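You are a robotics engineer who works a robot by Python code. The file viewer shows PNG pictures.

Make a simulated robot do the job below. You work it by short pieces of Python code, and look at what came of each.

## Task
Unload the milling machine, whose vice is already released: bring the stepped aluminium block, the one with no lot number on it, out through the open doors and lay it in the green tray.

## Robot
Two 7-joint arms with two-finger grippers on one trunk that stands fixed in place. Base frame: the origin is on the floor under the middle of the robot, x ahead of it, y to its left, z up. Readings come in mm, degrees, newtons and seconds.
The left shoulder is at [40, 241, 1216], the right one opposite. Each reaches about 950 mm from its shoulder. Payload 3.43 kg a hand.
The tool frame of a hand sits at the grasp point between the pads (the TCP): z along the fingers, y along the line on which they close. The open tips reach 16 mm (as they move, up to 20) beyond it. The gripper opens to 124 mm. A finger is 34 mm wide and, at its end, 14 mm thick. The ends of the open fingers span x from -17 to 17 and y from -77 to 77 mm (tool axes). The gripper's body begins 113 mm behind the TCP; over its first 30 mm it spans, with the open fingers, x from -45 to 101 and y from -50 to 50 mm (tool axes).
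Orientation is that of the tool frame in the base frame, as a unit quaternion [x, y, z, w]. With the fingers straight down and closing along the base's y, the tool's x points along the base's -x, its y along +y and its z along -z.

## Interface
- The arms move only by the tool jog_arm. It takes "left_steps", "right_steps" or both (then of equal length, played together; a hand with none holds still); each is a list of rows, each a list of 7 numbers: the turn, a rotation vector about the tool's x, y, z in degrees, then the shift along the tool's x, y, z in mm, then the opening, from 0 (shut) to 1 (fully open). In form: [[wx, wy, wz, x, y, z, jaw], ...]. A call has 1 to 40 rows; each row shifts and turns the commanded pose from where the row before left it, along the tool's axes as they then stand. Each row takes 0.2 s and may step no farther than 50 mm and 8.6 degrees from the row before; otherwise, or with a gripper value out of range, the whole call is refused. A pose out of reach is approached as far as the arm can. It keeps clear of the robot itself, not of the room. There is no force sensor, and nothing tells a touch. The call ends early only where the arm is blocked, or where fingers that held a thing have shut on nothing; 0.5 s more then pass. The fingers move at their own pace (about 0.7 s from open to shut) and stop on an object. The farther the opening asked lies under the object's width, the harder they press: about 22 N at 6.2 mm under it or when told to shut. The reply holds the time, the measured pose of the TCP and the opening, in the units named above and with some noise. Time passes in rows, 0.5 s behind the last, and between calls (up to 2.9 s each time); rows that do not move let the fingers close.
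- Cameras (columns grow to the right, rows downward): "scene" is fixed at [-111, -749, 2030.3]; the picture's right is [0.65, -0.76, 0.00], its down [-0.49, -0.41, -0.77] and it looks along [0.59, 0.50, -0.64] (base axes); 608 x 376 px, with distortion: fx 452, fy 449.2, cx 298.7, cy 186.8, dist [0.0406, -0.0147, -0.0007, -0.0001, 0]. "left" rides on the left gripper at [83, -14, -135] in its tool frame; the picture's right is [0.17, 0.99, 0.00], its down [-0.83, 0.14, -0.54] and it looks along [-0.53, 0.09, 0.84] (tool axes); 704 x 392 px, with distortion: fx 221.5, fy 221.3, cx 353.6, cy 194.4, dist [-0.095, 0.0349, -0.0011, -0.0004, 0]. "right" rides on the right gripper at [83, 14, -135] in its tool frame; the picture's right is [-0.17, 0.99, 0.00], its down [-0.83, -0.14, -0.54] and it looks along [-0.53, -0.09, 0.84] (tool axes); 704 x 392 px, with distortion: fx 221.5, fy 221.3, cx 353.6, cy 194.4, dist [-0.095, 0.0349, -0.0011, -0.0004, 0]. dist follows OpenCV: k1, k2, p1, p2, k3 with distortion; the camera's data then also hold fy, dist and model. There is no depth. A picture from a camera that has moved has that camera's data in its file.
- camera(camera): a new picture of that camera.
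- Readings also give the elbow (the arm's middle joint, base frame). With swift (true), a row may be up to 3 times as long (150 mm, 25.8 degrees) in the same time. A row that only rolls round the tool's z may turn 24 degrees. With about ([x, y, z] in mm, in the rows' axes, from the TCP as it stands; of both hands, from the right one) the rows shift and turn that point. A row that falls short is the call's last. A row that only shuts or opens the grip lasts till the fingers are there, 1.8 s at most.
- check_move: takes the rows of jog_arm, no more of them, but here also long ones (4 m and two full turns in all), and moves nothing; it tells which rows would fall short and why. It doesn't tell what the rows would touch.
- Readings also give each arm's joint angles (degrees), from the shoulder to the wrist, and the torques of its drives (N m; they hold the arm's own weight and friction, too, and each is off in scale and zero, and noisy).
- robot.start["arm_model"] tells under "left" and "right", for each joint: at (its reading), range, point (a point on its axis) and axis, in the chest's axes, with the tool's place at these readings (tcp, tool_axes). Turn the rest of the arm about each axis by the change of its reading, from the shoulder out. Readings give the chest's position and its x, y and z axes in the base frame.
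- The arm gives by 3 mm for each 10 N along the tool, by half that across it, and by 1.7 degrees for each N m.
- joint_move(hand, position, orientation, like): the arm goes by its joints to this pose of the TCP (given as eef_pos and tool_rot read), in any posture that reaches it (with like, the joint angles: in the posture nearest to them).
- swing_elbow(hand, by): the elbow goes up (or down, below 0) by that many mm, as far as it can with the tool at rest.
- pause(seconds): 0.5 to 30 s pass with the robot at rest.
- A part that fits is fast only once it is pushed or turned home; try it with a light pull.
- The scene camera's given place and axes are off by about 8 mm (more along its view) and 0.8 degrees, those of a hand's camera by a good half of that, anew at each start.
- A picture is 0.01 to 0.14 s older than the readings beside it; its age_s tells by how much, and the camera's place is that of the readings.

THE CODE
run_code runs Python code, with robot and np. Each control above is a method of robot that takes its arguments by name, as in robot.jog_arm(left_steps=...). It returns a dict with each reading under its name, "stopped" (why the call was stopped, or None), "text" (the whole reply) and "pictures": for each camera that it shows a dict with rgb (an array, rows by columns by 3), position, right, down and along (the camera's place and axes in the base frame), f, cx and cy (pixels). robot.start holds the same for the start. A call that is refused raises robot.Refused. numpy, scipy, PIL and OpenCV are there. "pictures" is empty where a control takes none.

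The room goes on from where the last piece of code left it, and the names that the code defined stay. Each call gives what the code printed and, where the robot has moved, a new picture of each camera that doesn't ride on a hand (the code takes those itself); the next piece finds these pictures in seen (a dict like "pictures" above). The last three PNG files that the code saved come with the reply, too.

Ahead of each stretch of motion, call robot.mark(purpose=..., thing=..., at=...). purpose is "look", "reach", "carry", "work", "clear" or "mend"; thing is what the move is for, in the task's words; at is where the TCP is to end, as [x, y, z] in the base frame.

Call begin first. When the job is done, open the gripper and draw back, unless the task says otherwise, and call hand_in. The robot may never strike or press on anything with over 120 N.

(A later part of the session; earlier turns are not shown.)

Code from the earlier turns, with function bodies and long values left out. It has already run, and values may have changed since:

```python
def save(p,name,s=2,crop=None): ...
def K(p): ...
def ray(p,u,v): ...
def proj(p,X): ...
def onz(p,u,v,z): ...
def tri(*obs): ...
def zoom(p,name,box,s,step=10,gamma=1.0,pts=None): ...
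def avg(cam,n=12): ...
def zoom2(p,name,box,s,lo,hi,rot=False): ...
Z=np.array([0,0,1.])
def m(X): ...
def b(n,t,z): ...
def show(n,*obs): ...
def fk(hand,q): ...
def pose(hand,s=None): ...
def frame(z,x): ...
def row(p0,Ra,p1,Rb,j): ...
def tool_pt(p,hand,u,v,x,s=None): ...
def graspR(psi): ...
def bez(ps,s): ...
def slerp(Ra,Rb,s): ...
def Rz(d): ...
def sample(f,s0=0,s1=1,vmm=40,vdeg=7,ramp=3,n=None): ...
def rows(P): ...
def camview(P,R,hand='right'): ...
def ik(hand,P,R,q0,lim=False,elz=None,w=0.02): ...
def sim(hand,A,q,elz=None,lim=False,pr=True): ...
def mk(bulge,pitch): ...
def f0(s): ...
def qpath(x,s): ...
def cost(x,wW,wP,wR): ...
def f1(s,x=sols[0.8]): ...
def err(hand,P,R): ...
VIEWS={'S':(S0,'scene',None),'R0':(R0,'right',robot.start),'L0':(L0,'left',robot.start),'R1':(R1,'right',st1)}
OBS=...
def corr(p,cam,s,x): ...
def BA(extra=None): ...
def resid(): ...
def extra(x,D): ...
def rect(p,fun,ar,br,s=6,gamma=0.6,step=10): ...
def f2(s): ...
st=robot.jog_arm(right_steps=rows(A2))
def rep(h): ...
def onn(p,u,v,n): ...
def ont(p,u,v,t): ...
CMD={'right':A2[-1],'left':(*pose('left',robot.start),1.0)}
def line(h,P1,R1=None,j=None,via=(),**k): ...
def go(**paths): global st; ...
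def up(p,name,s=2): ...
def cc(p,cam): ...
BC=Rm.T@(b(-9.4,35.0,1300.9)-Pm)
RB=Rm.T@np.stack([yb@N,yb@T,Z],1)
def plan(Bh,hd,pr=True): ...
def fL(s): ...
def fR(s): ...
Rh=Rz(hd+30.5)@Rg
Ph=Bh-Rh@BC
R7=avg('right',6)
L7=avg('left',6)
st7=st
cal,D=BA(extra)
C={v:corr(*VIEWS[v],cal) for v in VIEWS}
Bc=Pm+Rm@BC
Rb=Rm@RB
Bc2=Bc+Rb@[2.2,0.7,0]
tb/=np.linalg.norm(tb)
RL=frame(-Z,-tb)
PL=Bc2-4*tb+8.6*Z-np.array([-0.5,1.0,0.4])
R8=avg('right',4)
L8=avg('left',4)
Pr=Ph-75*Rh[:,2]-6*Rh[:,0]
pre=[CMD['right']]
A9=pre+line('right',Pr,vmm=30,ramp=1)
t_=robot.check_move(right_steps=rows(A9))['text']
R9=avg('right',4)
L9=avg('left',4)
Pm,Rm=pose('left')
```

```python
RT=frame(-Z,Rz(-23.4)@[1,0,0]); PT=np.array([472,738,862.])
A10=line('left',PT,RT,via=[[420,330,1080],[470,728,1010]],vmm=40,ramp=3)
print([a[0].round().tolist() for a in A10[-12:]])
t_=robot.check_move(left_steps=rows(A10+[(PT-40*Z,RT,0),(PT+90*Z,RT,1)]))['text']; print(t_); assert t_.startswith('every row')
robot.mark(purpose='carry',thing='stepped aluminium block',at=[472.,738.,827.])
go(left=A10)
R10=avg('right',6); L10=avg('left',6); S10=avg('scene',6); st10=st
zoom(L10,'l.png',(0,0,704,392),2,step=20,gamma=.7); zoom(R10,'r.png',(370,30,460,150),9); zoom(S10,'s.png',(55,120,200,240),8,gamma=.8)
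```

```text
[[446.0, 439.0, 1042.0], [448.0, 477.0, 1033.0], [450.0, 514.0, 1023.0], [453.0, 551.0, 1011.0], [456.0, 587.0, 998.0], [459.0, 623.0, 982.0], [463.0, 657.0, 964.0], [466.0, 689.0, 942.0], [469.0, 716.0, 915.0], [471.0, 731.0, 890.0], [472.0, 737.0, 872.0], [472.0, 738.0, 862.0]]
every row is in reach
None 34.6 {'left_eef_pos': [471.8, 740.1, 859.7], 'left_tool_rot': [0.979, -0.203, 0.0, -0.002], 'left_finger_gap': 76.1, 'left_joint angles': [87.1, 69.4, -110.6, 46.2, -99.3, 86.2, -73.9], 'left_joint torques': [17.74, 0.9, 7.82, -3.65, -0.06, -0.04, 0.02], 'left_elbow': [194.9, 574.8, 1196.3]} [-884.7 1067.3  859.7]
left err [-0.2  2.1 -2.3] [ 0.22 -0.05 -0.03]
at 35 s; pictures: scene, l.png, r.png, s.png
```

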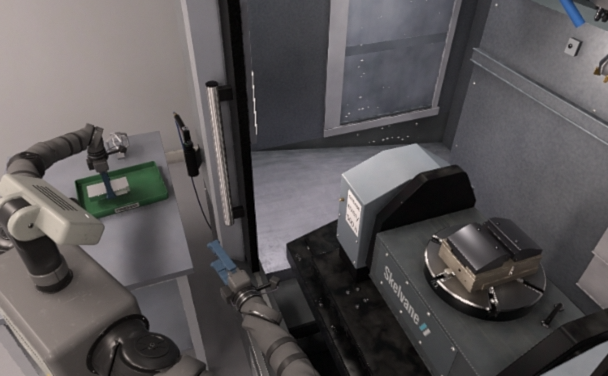

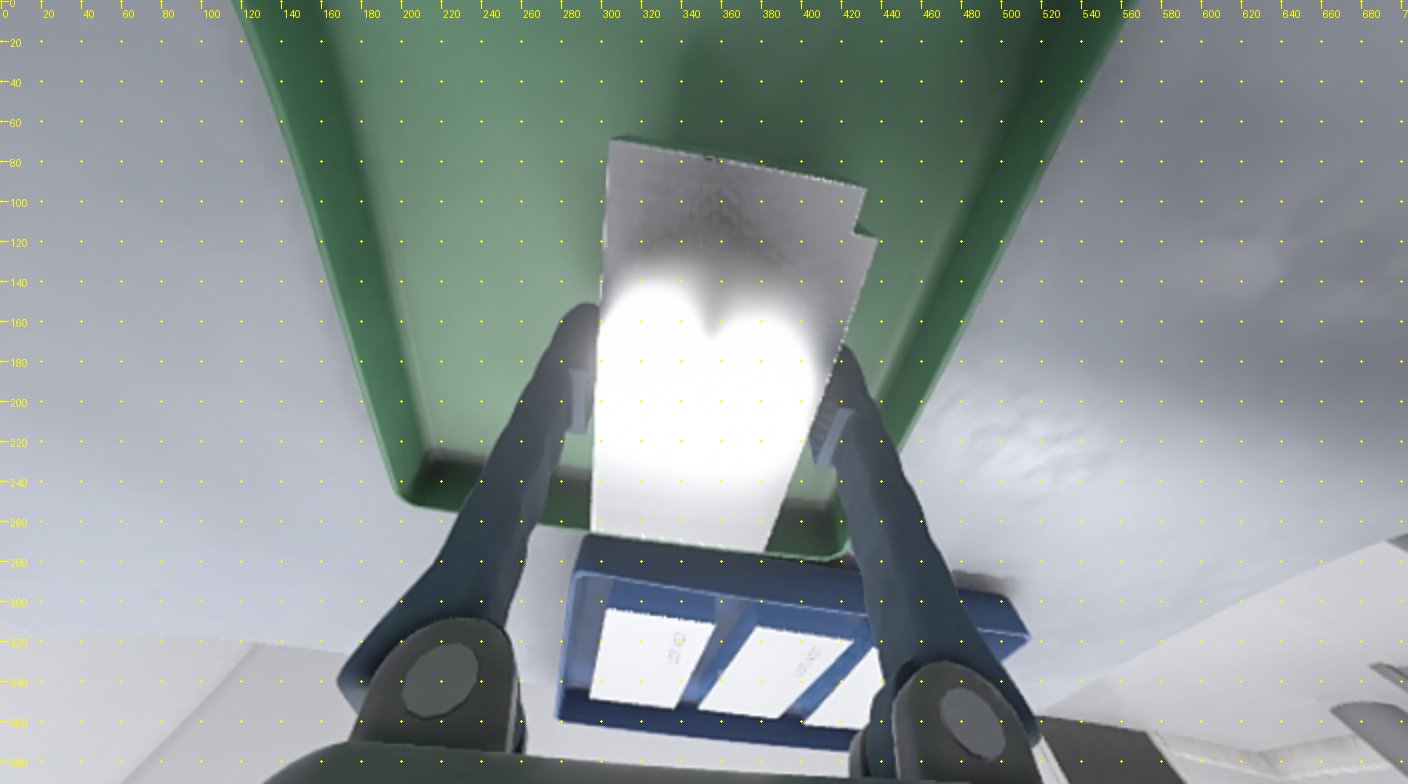

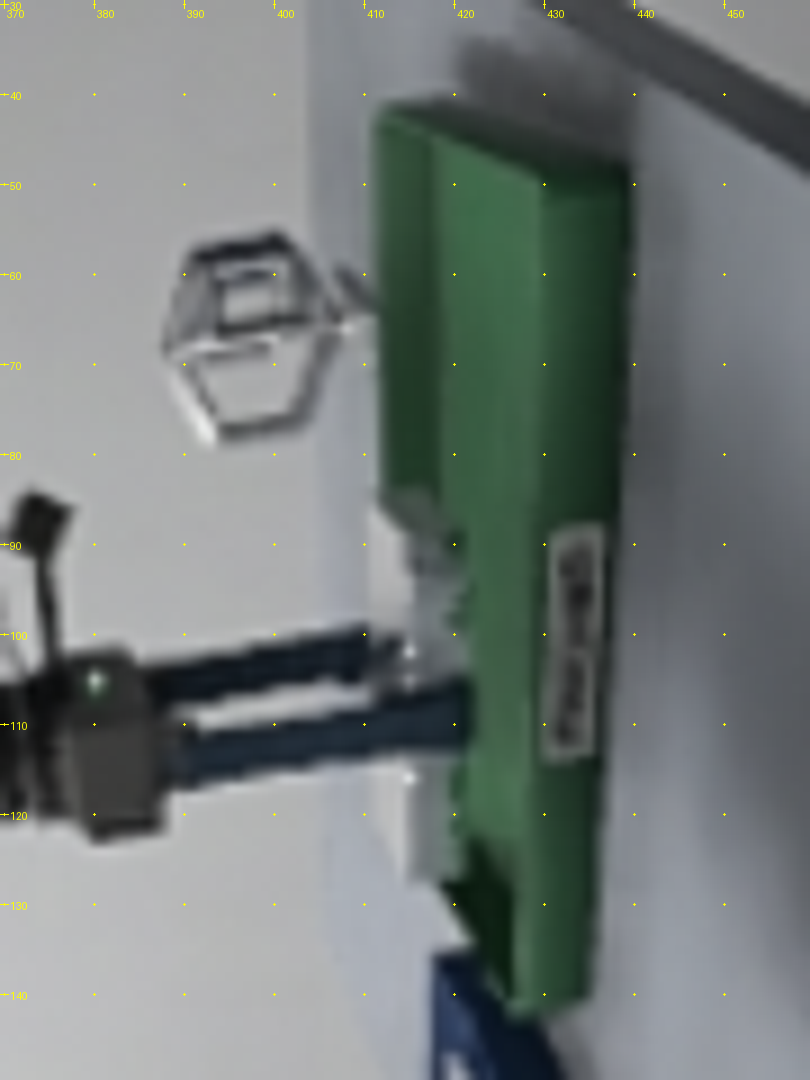

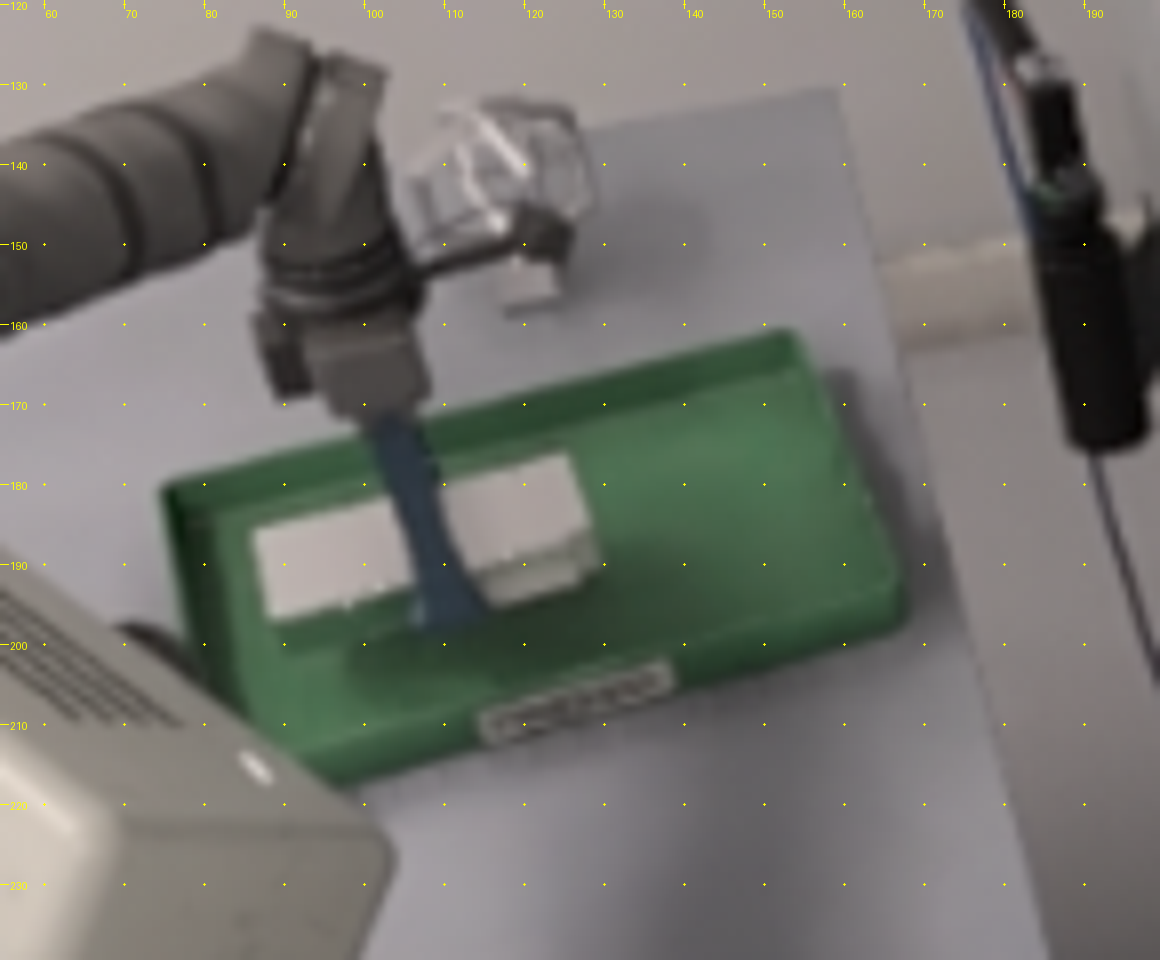

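```python
cL=cc(L10,'left'); cR=cc(R10,'right')
print('FL rim',tri((cL,196.5,250.5),(C['S'],74.5,180),(C['L0'],543,178),(C['R7'],415,124)))
print('NL rim',tri((cL,420,280.5),(C['L7'],109,178),(C['L0'],510,140)))
print('FL floor',tri((cL,216,224),(C['S'],79.5,184.5),(C['L0'],535.5,176)))
U=Rz(-23.4)@[1,0,0];V=Rz(-23.4)@[0,1,0]; Pm,Rm=pose('left')
def loc(X): X=X-Pm; return np.array([X@U,X@V]).round(1)
for z in [835,840,845]: print('rim',z,loc(onz(cL,158,120,z)),loc(onz(cL,499,120,z)),'R far rim',loc(onz(cR,411.5,70,z)))
for z in [800,805,810]: print('floor',z,loc(onz(cL,185.5,120,z)),loc(onz(cL,473,120,z)),'R far foot',loc(onz(cR,418.3,70,z)),'R near foot',loc(onz(cR,437,110,z)),'S far foot',loc(onz(C['S'],140,169.3,z)))
print('tip in R',proj(cR,Pm+Rm@[0,45,20]),'in S',proj(C['S'],Pm+Rm@[0,47,19]))
zoom(L10,'l.png',(130,90,290,270),6,gamma=.8)
```

```text
FL rim (array([419.3, 921.6, 835.7]), [4.1, 1.0, 5.4, 4.3])
NL rim (array([322.6, 697.2, 835.1]), [1.7, 2.1, 3.1])
FL floor (array([428.2, 916.2, 803.4]), [1.7, 3.8, 2.8])
rim 835 [ 19.2 147.6] [ 60.8 -92.4] R far rim [ 94.9 158.8]
rim 840 [ 21.2 143.3] [ 61.4 -89. ] R far rim [100.  136.9]
rim 845 [ 23.2 138.9] [ 62.1 -85.6] R far rim [105.  114.9]
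floor 800 [  9.2 152.9] [ 51.7 -93.7] R far foot [ 85.  181.4] R near foot [  1.3 -86.9] S far foot [138.  155.9]
floor 805 [ 11.1 149.2] [ 52.5 -90.8] R far foot [ 89.6 161.9] R near foot [   7.5 -101.5] S far foot [137.7 148.7]
floor 810 [ 13.  145.5] [ 53.2 -88. ] R far foot [ 94.2 142.3] R near foot [  13.6 -116.1] S far foot [137.3 141.6]
tip in R [[423.14800094 108.0977591 ]] in S [[112.2541008 197.9099262]]
at 35 s; pictures: l.png
```

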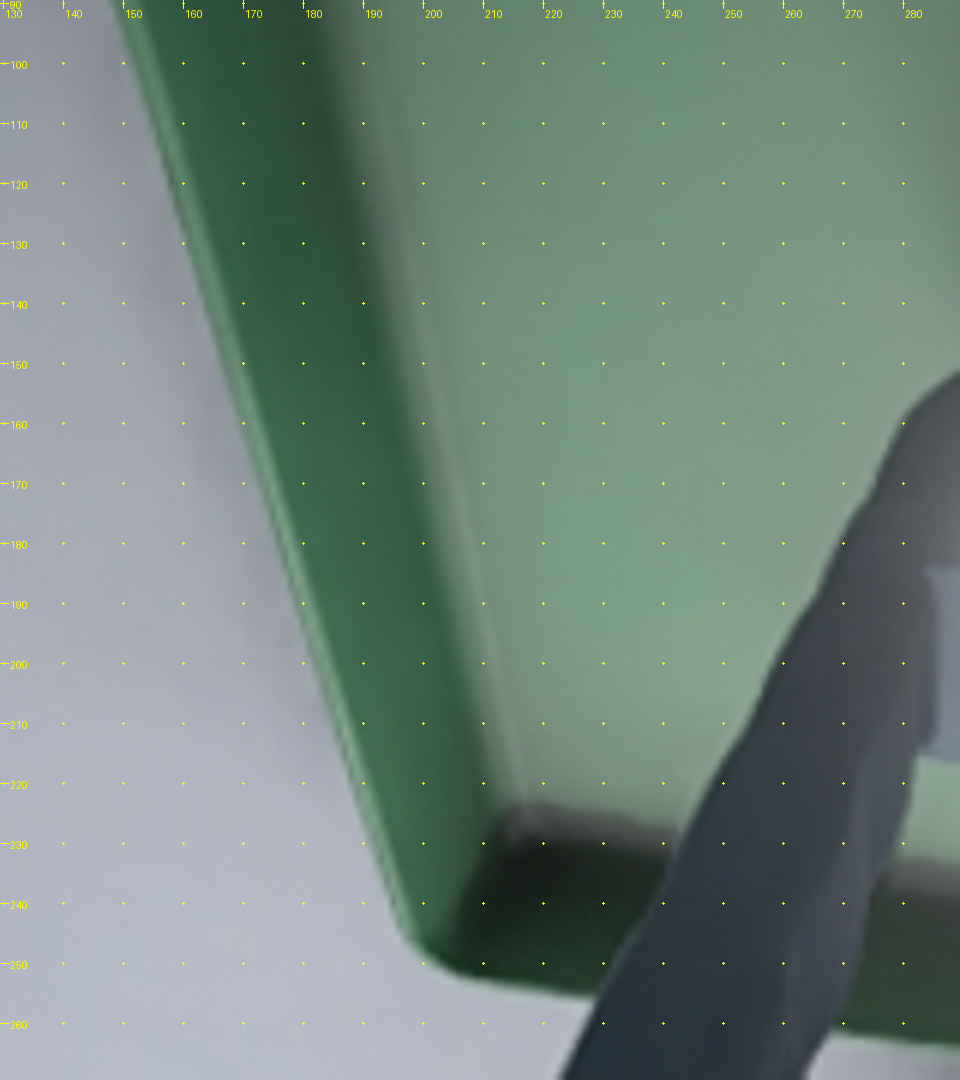

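```python
PT2=np.array([472,738,823.])
robot.mark(purpose='carry',thing='stepped aluminium block',at=PT2.tolist())
go(left=line('left',PT2,vmm=12,ramp=3))
L11=avg('left',4); zoom(L11,'l.png',(0,0,704,392),2,step=20,gamma=.7)
```

```text
None 36.8 {'left_eef_pos': [471.3, 740.7, 823.5], 'left_tool_rot': [0.98, -0.201, 0.0, 0.0], 'left_finger_gap': 76.1, 'left_joint angles': [80.6, 66.9, -109.0, 41.6, -94.6, 81.9, -74.8], 'left_joint torques': [17.74, 4.29, 5.96, -3.47, -0.09, 0.18, 0.01], 'left_elbow': [204.5, 567.5, 1178.6]} [-885.4 1067.6  823.5]
left err [-0.7  2.7  0.5] [0.   0.   0.22]
at 37 s; pictures: scene, l.png
```

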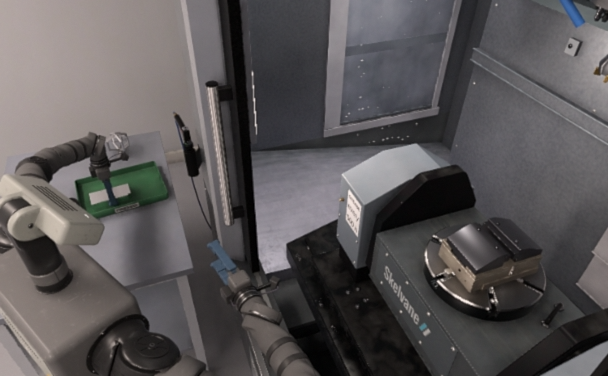

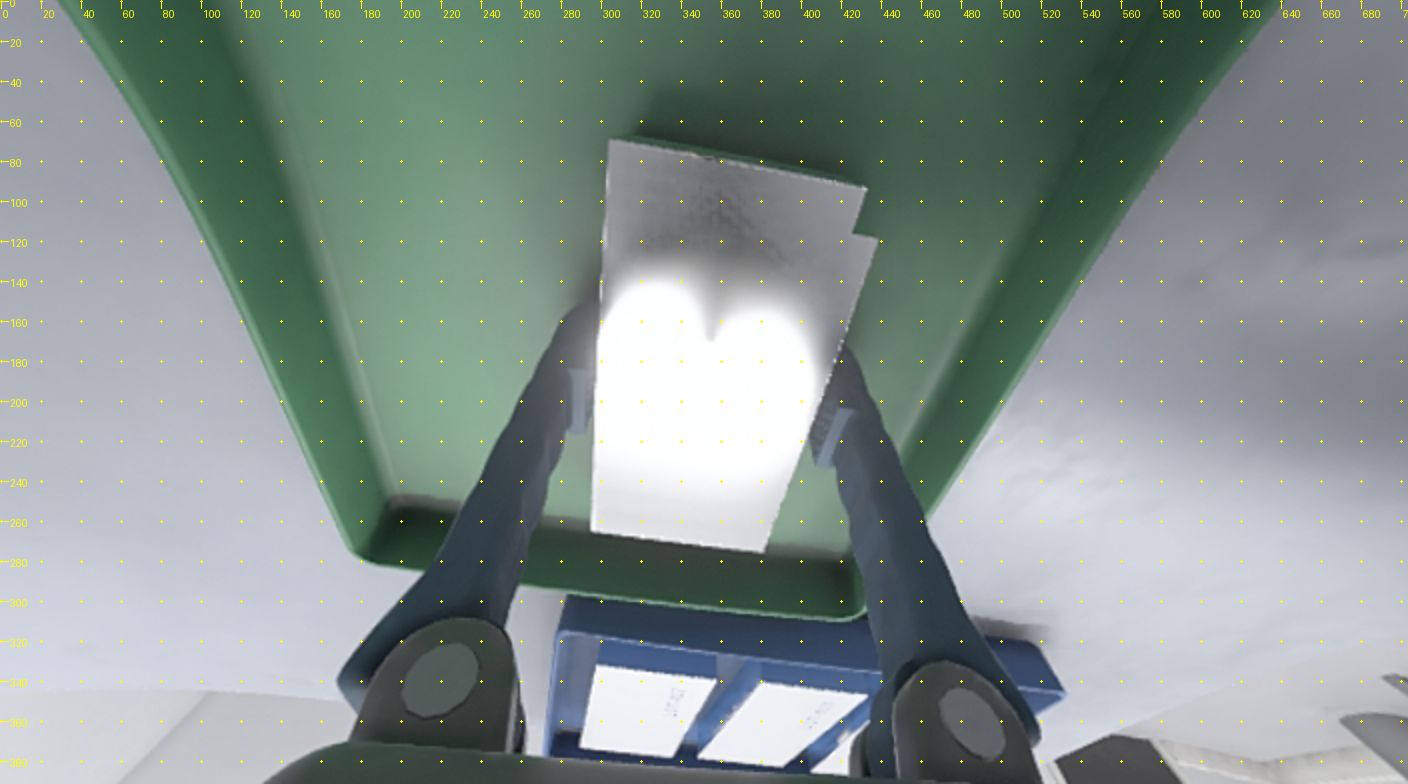

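```python
PU=np.array([452,705,965.])
pre=[CMD['left']]; CMD['left']=(PT2,RT,104/124)
A12=pre+line('left',PU,j=1.0,via=[PT2+85*Z],vmm=35,ramp=2)
t_=robot.check_move(left_steps=rows(A12))['text']; print(t_); assert t_.startswith('every row')
robot.mark(purpose='clear',thing='stepped aluminium block',at=PU.tolist())
go(left=A12)
L12=avg('left',4); S12=avg('scene',4); R12=avg('right',4); save(L12,'l.png',2); save(S12,'s.png',2.5); up(R12,'r.png',3)
cL=cc(L12,'left'); print(proj(cL,[[419,921,836],[323,696,836],[617,561,836],[710,790,836]]).round())
```

```text
every row is in reach
None 40.0 {'left_eef_pos': [451.2, 705.9, 966.3], 'left_tool_rot': [0.98, -0.201, 0.0, 0.0], 'left_finger_gap': 122.9, 'left_joint angles': [104.9, 79.2, -110.0, 65.9, -118.1, 104.4, -70.0], 'left_joint torques': [12.28, -6.76, 8.31, -1.33, 0.07, -0.04, 0.02], 'left_elbow': [138.4, 595.5, 1231.2]} [-886.5 1027.4  966.3]
left err [-0.8  0.9  1.3] [0.   0.   0.22]
[[ 215.  190.]
 [ 382.  214.]
 [ 505. -148.]
 [  36. -414.]]
at 40 s; pictures: scene, l.png, s.png, r.png
```

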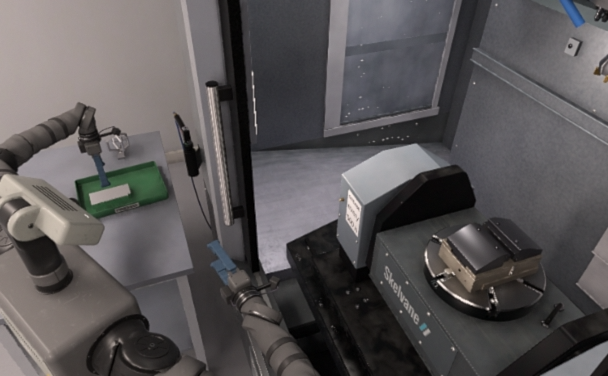

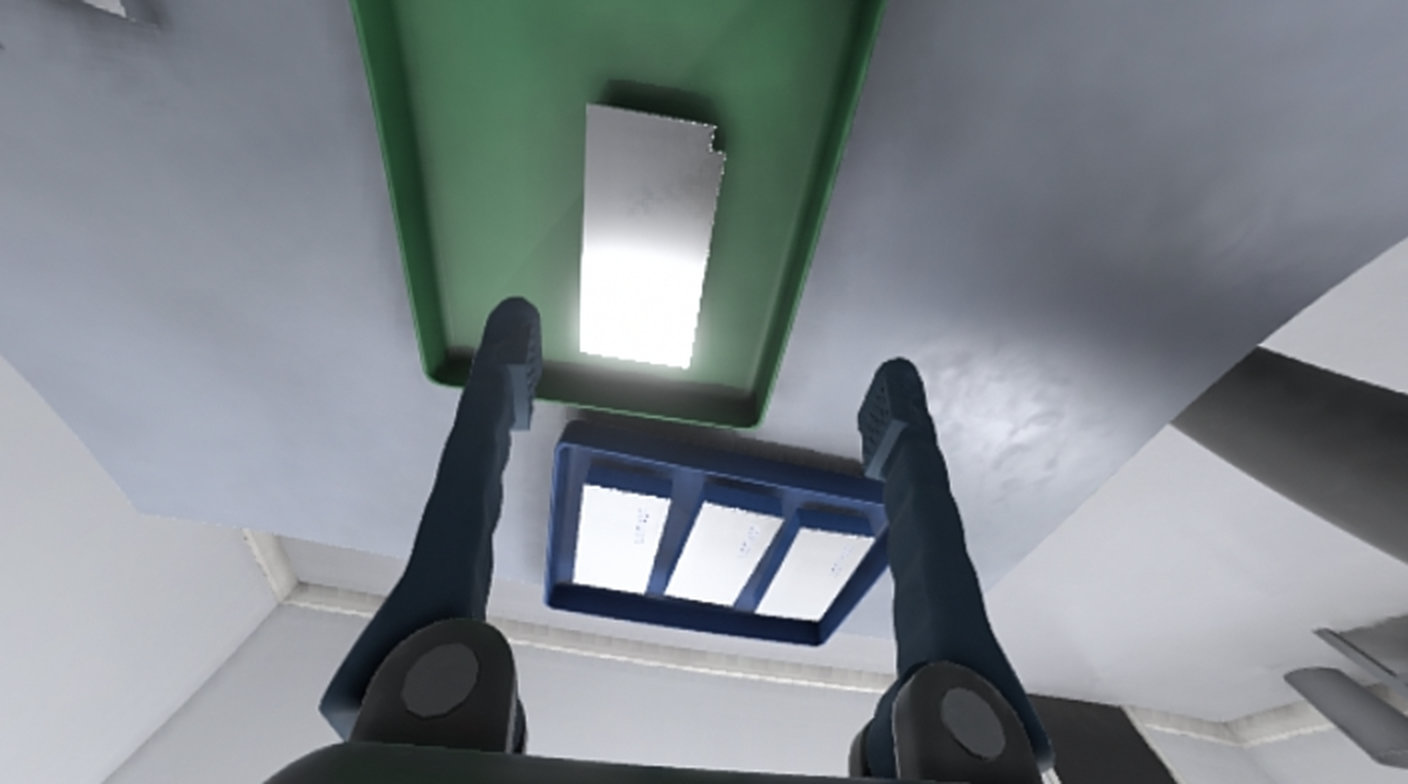

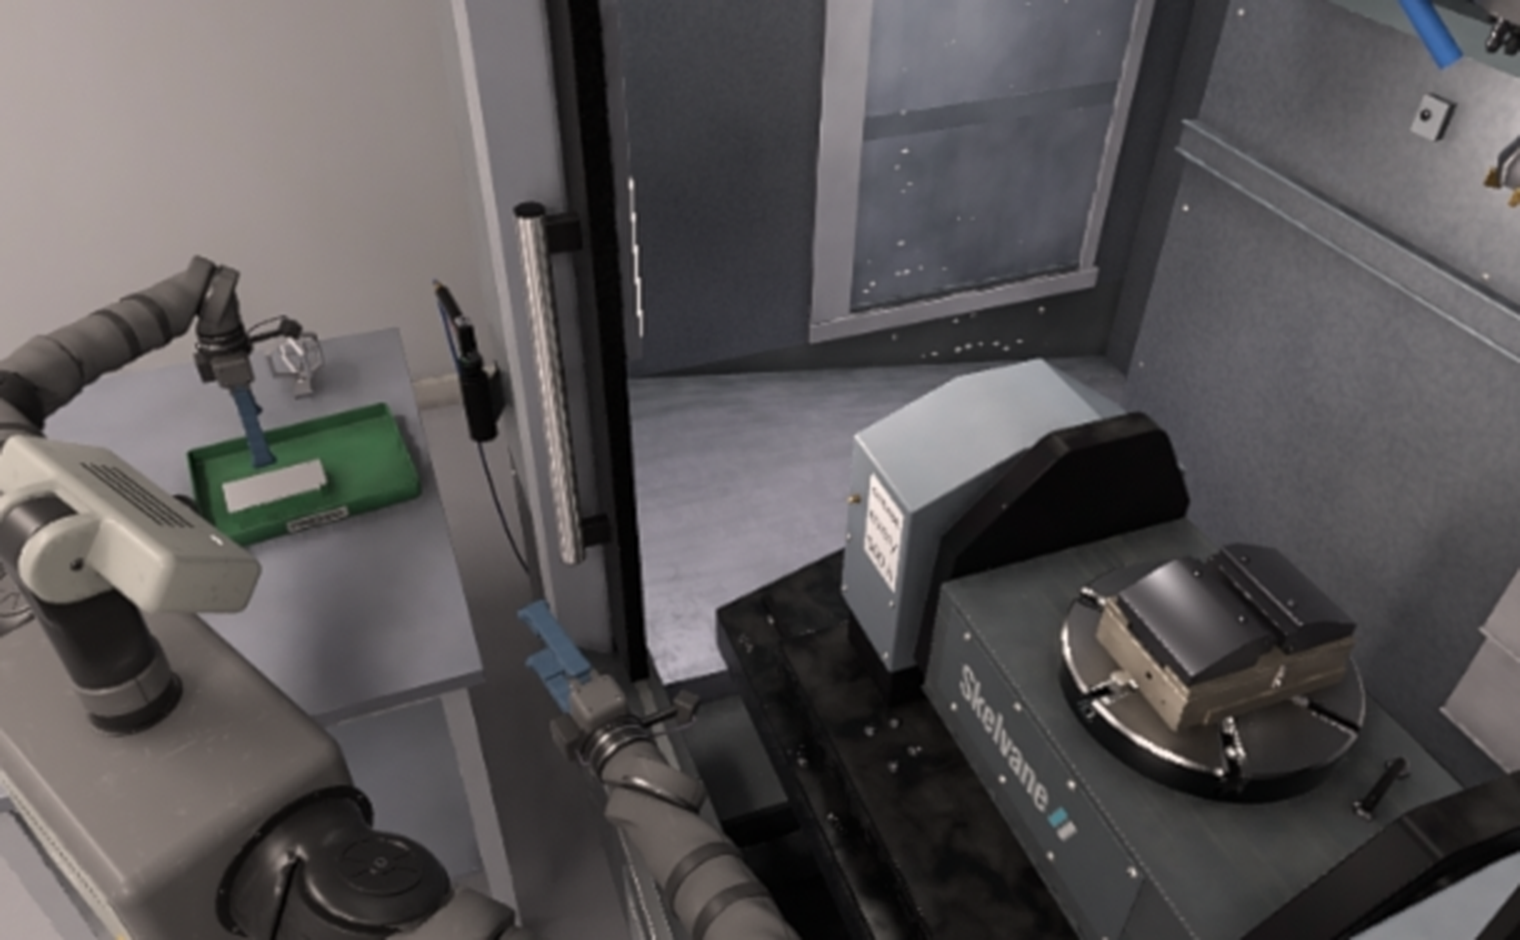

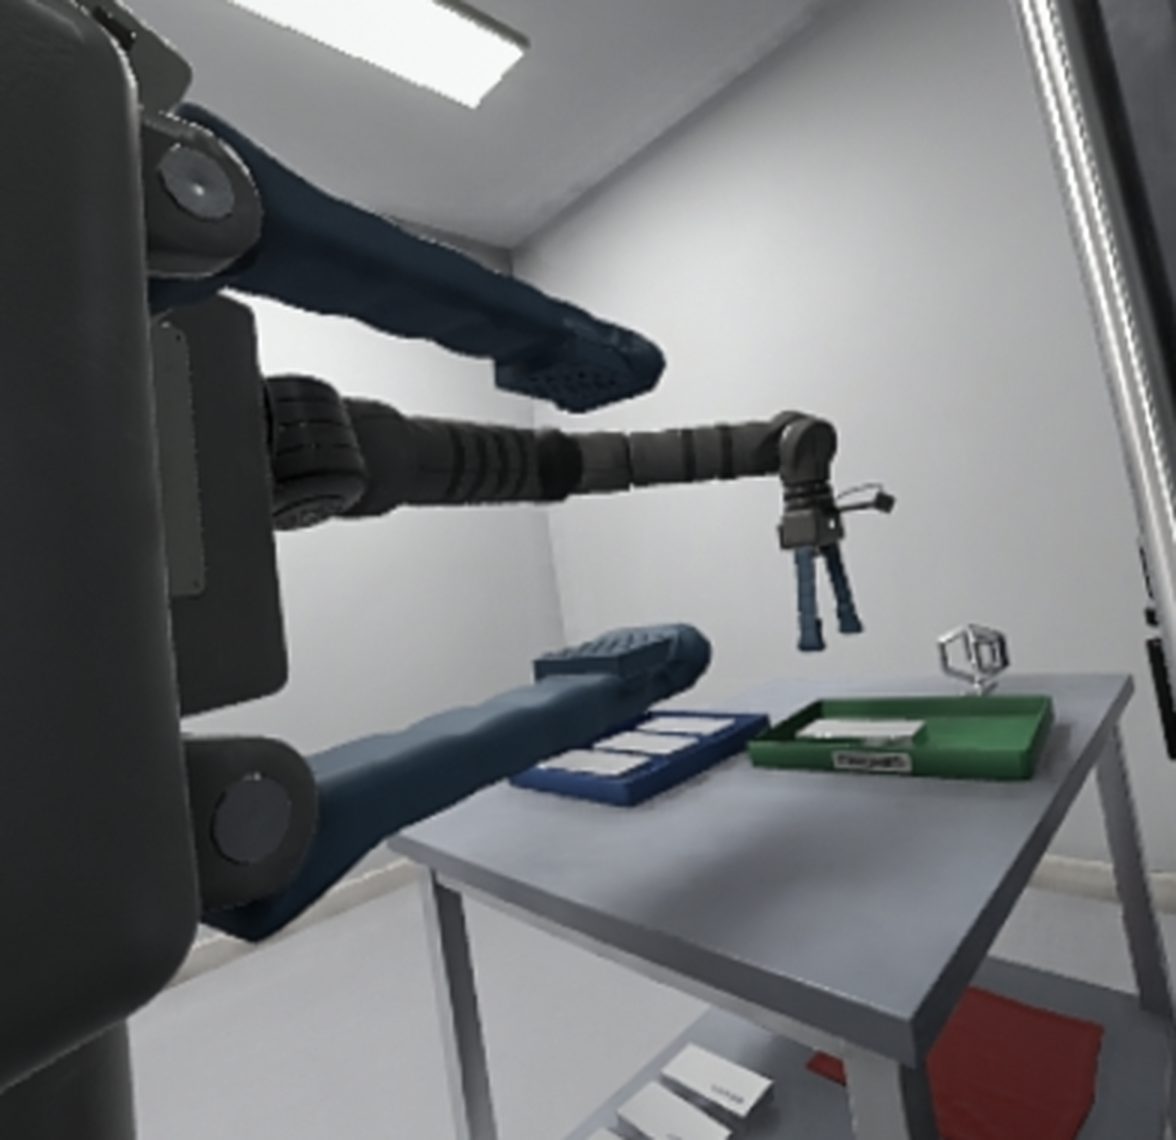

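Request:
hand_in()

```text
Handed in.
```

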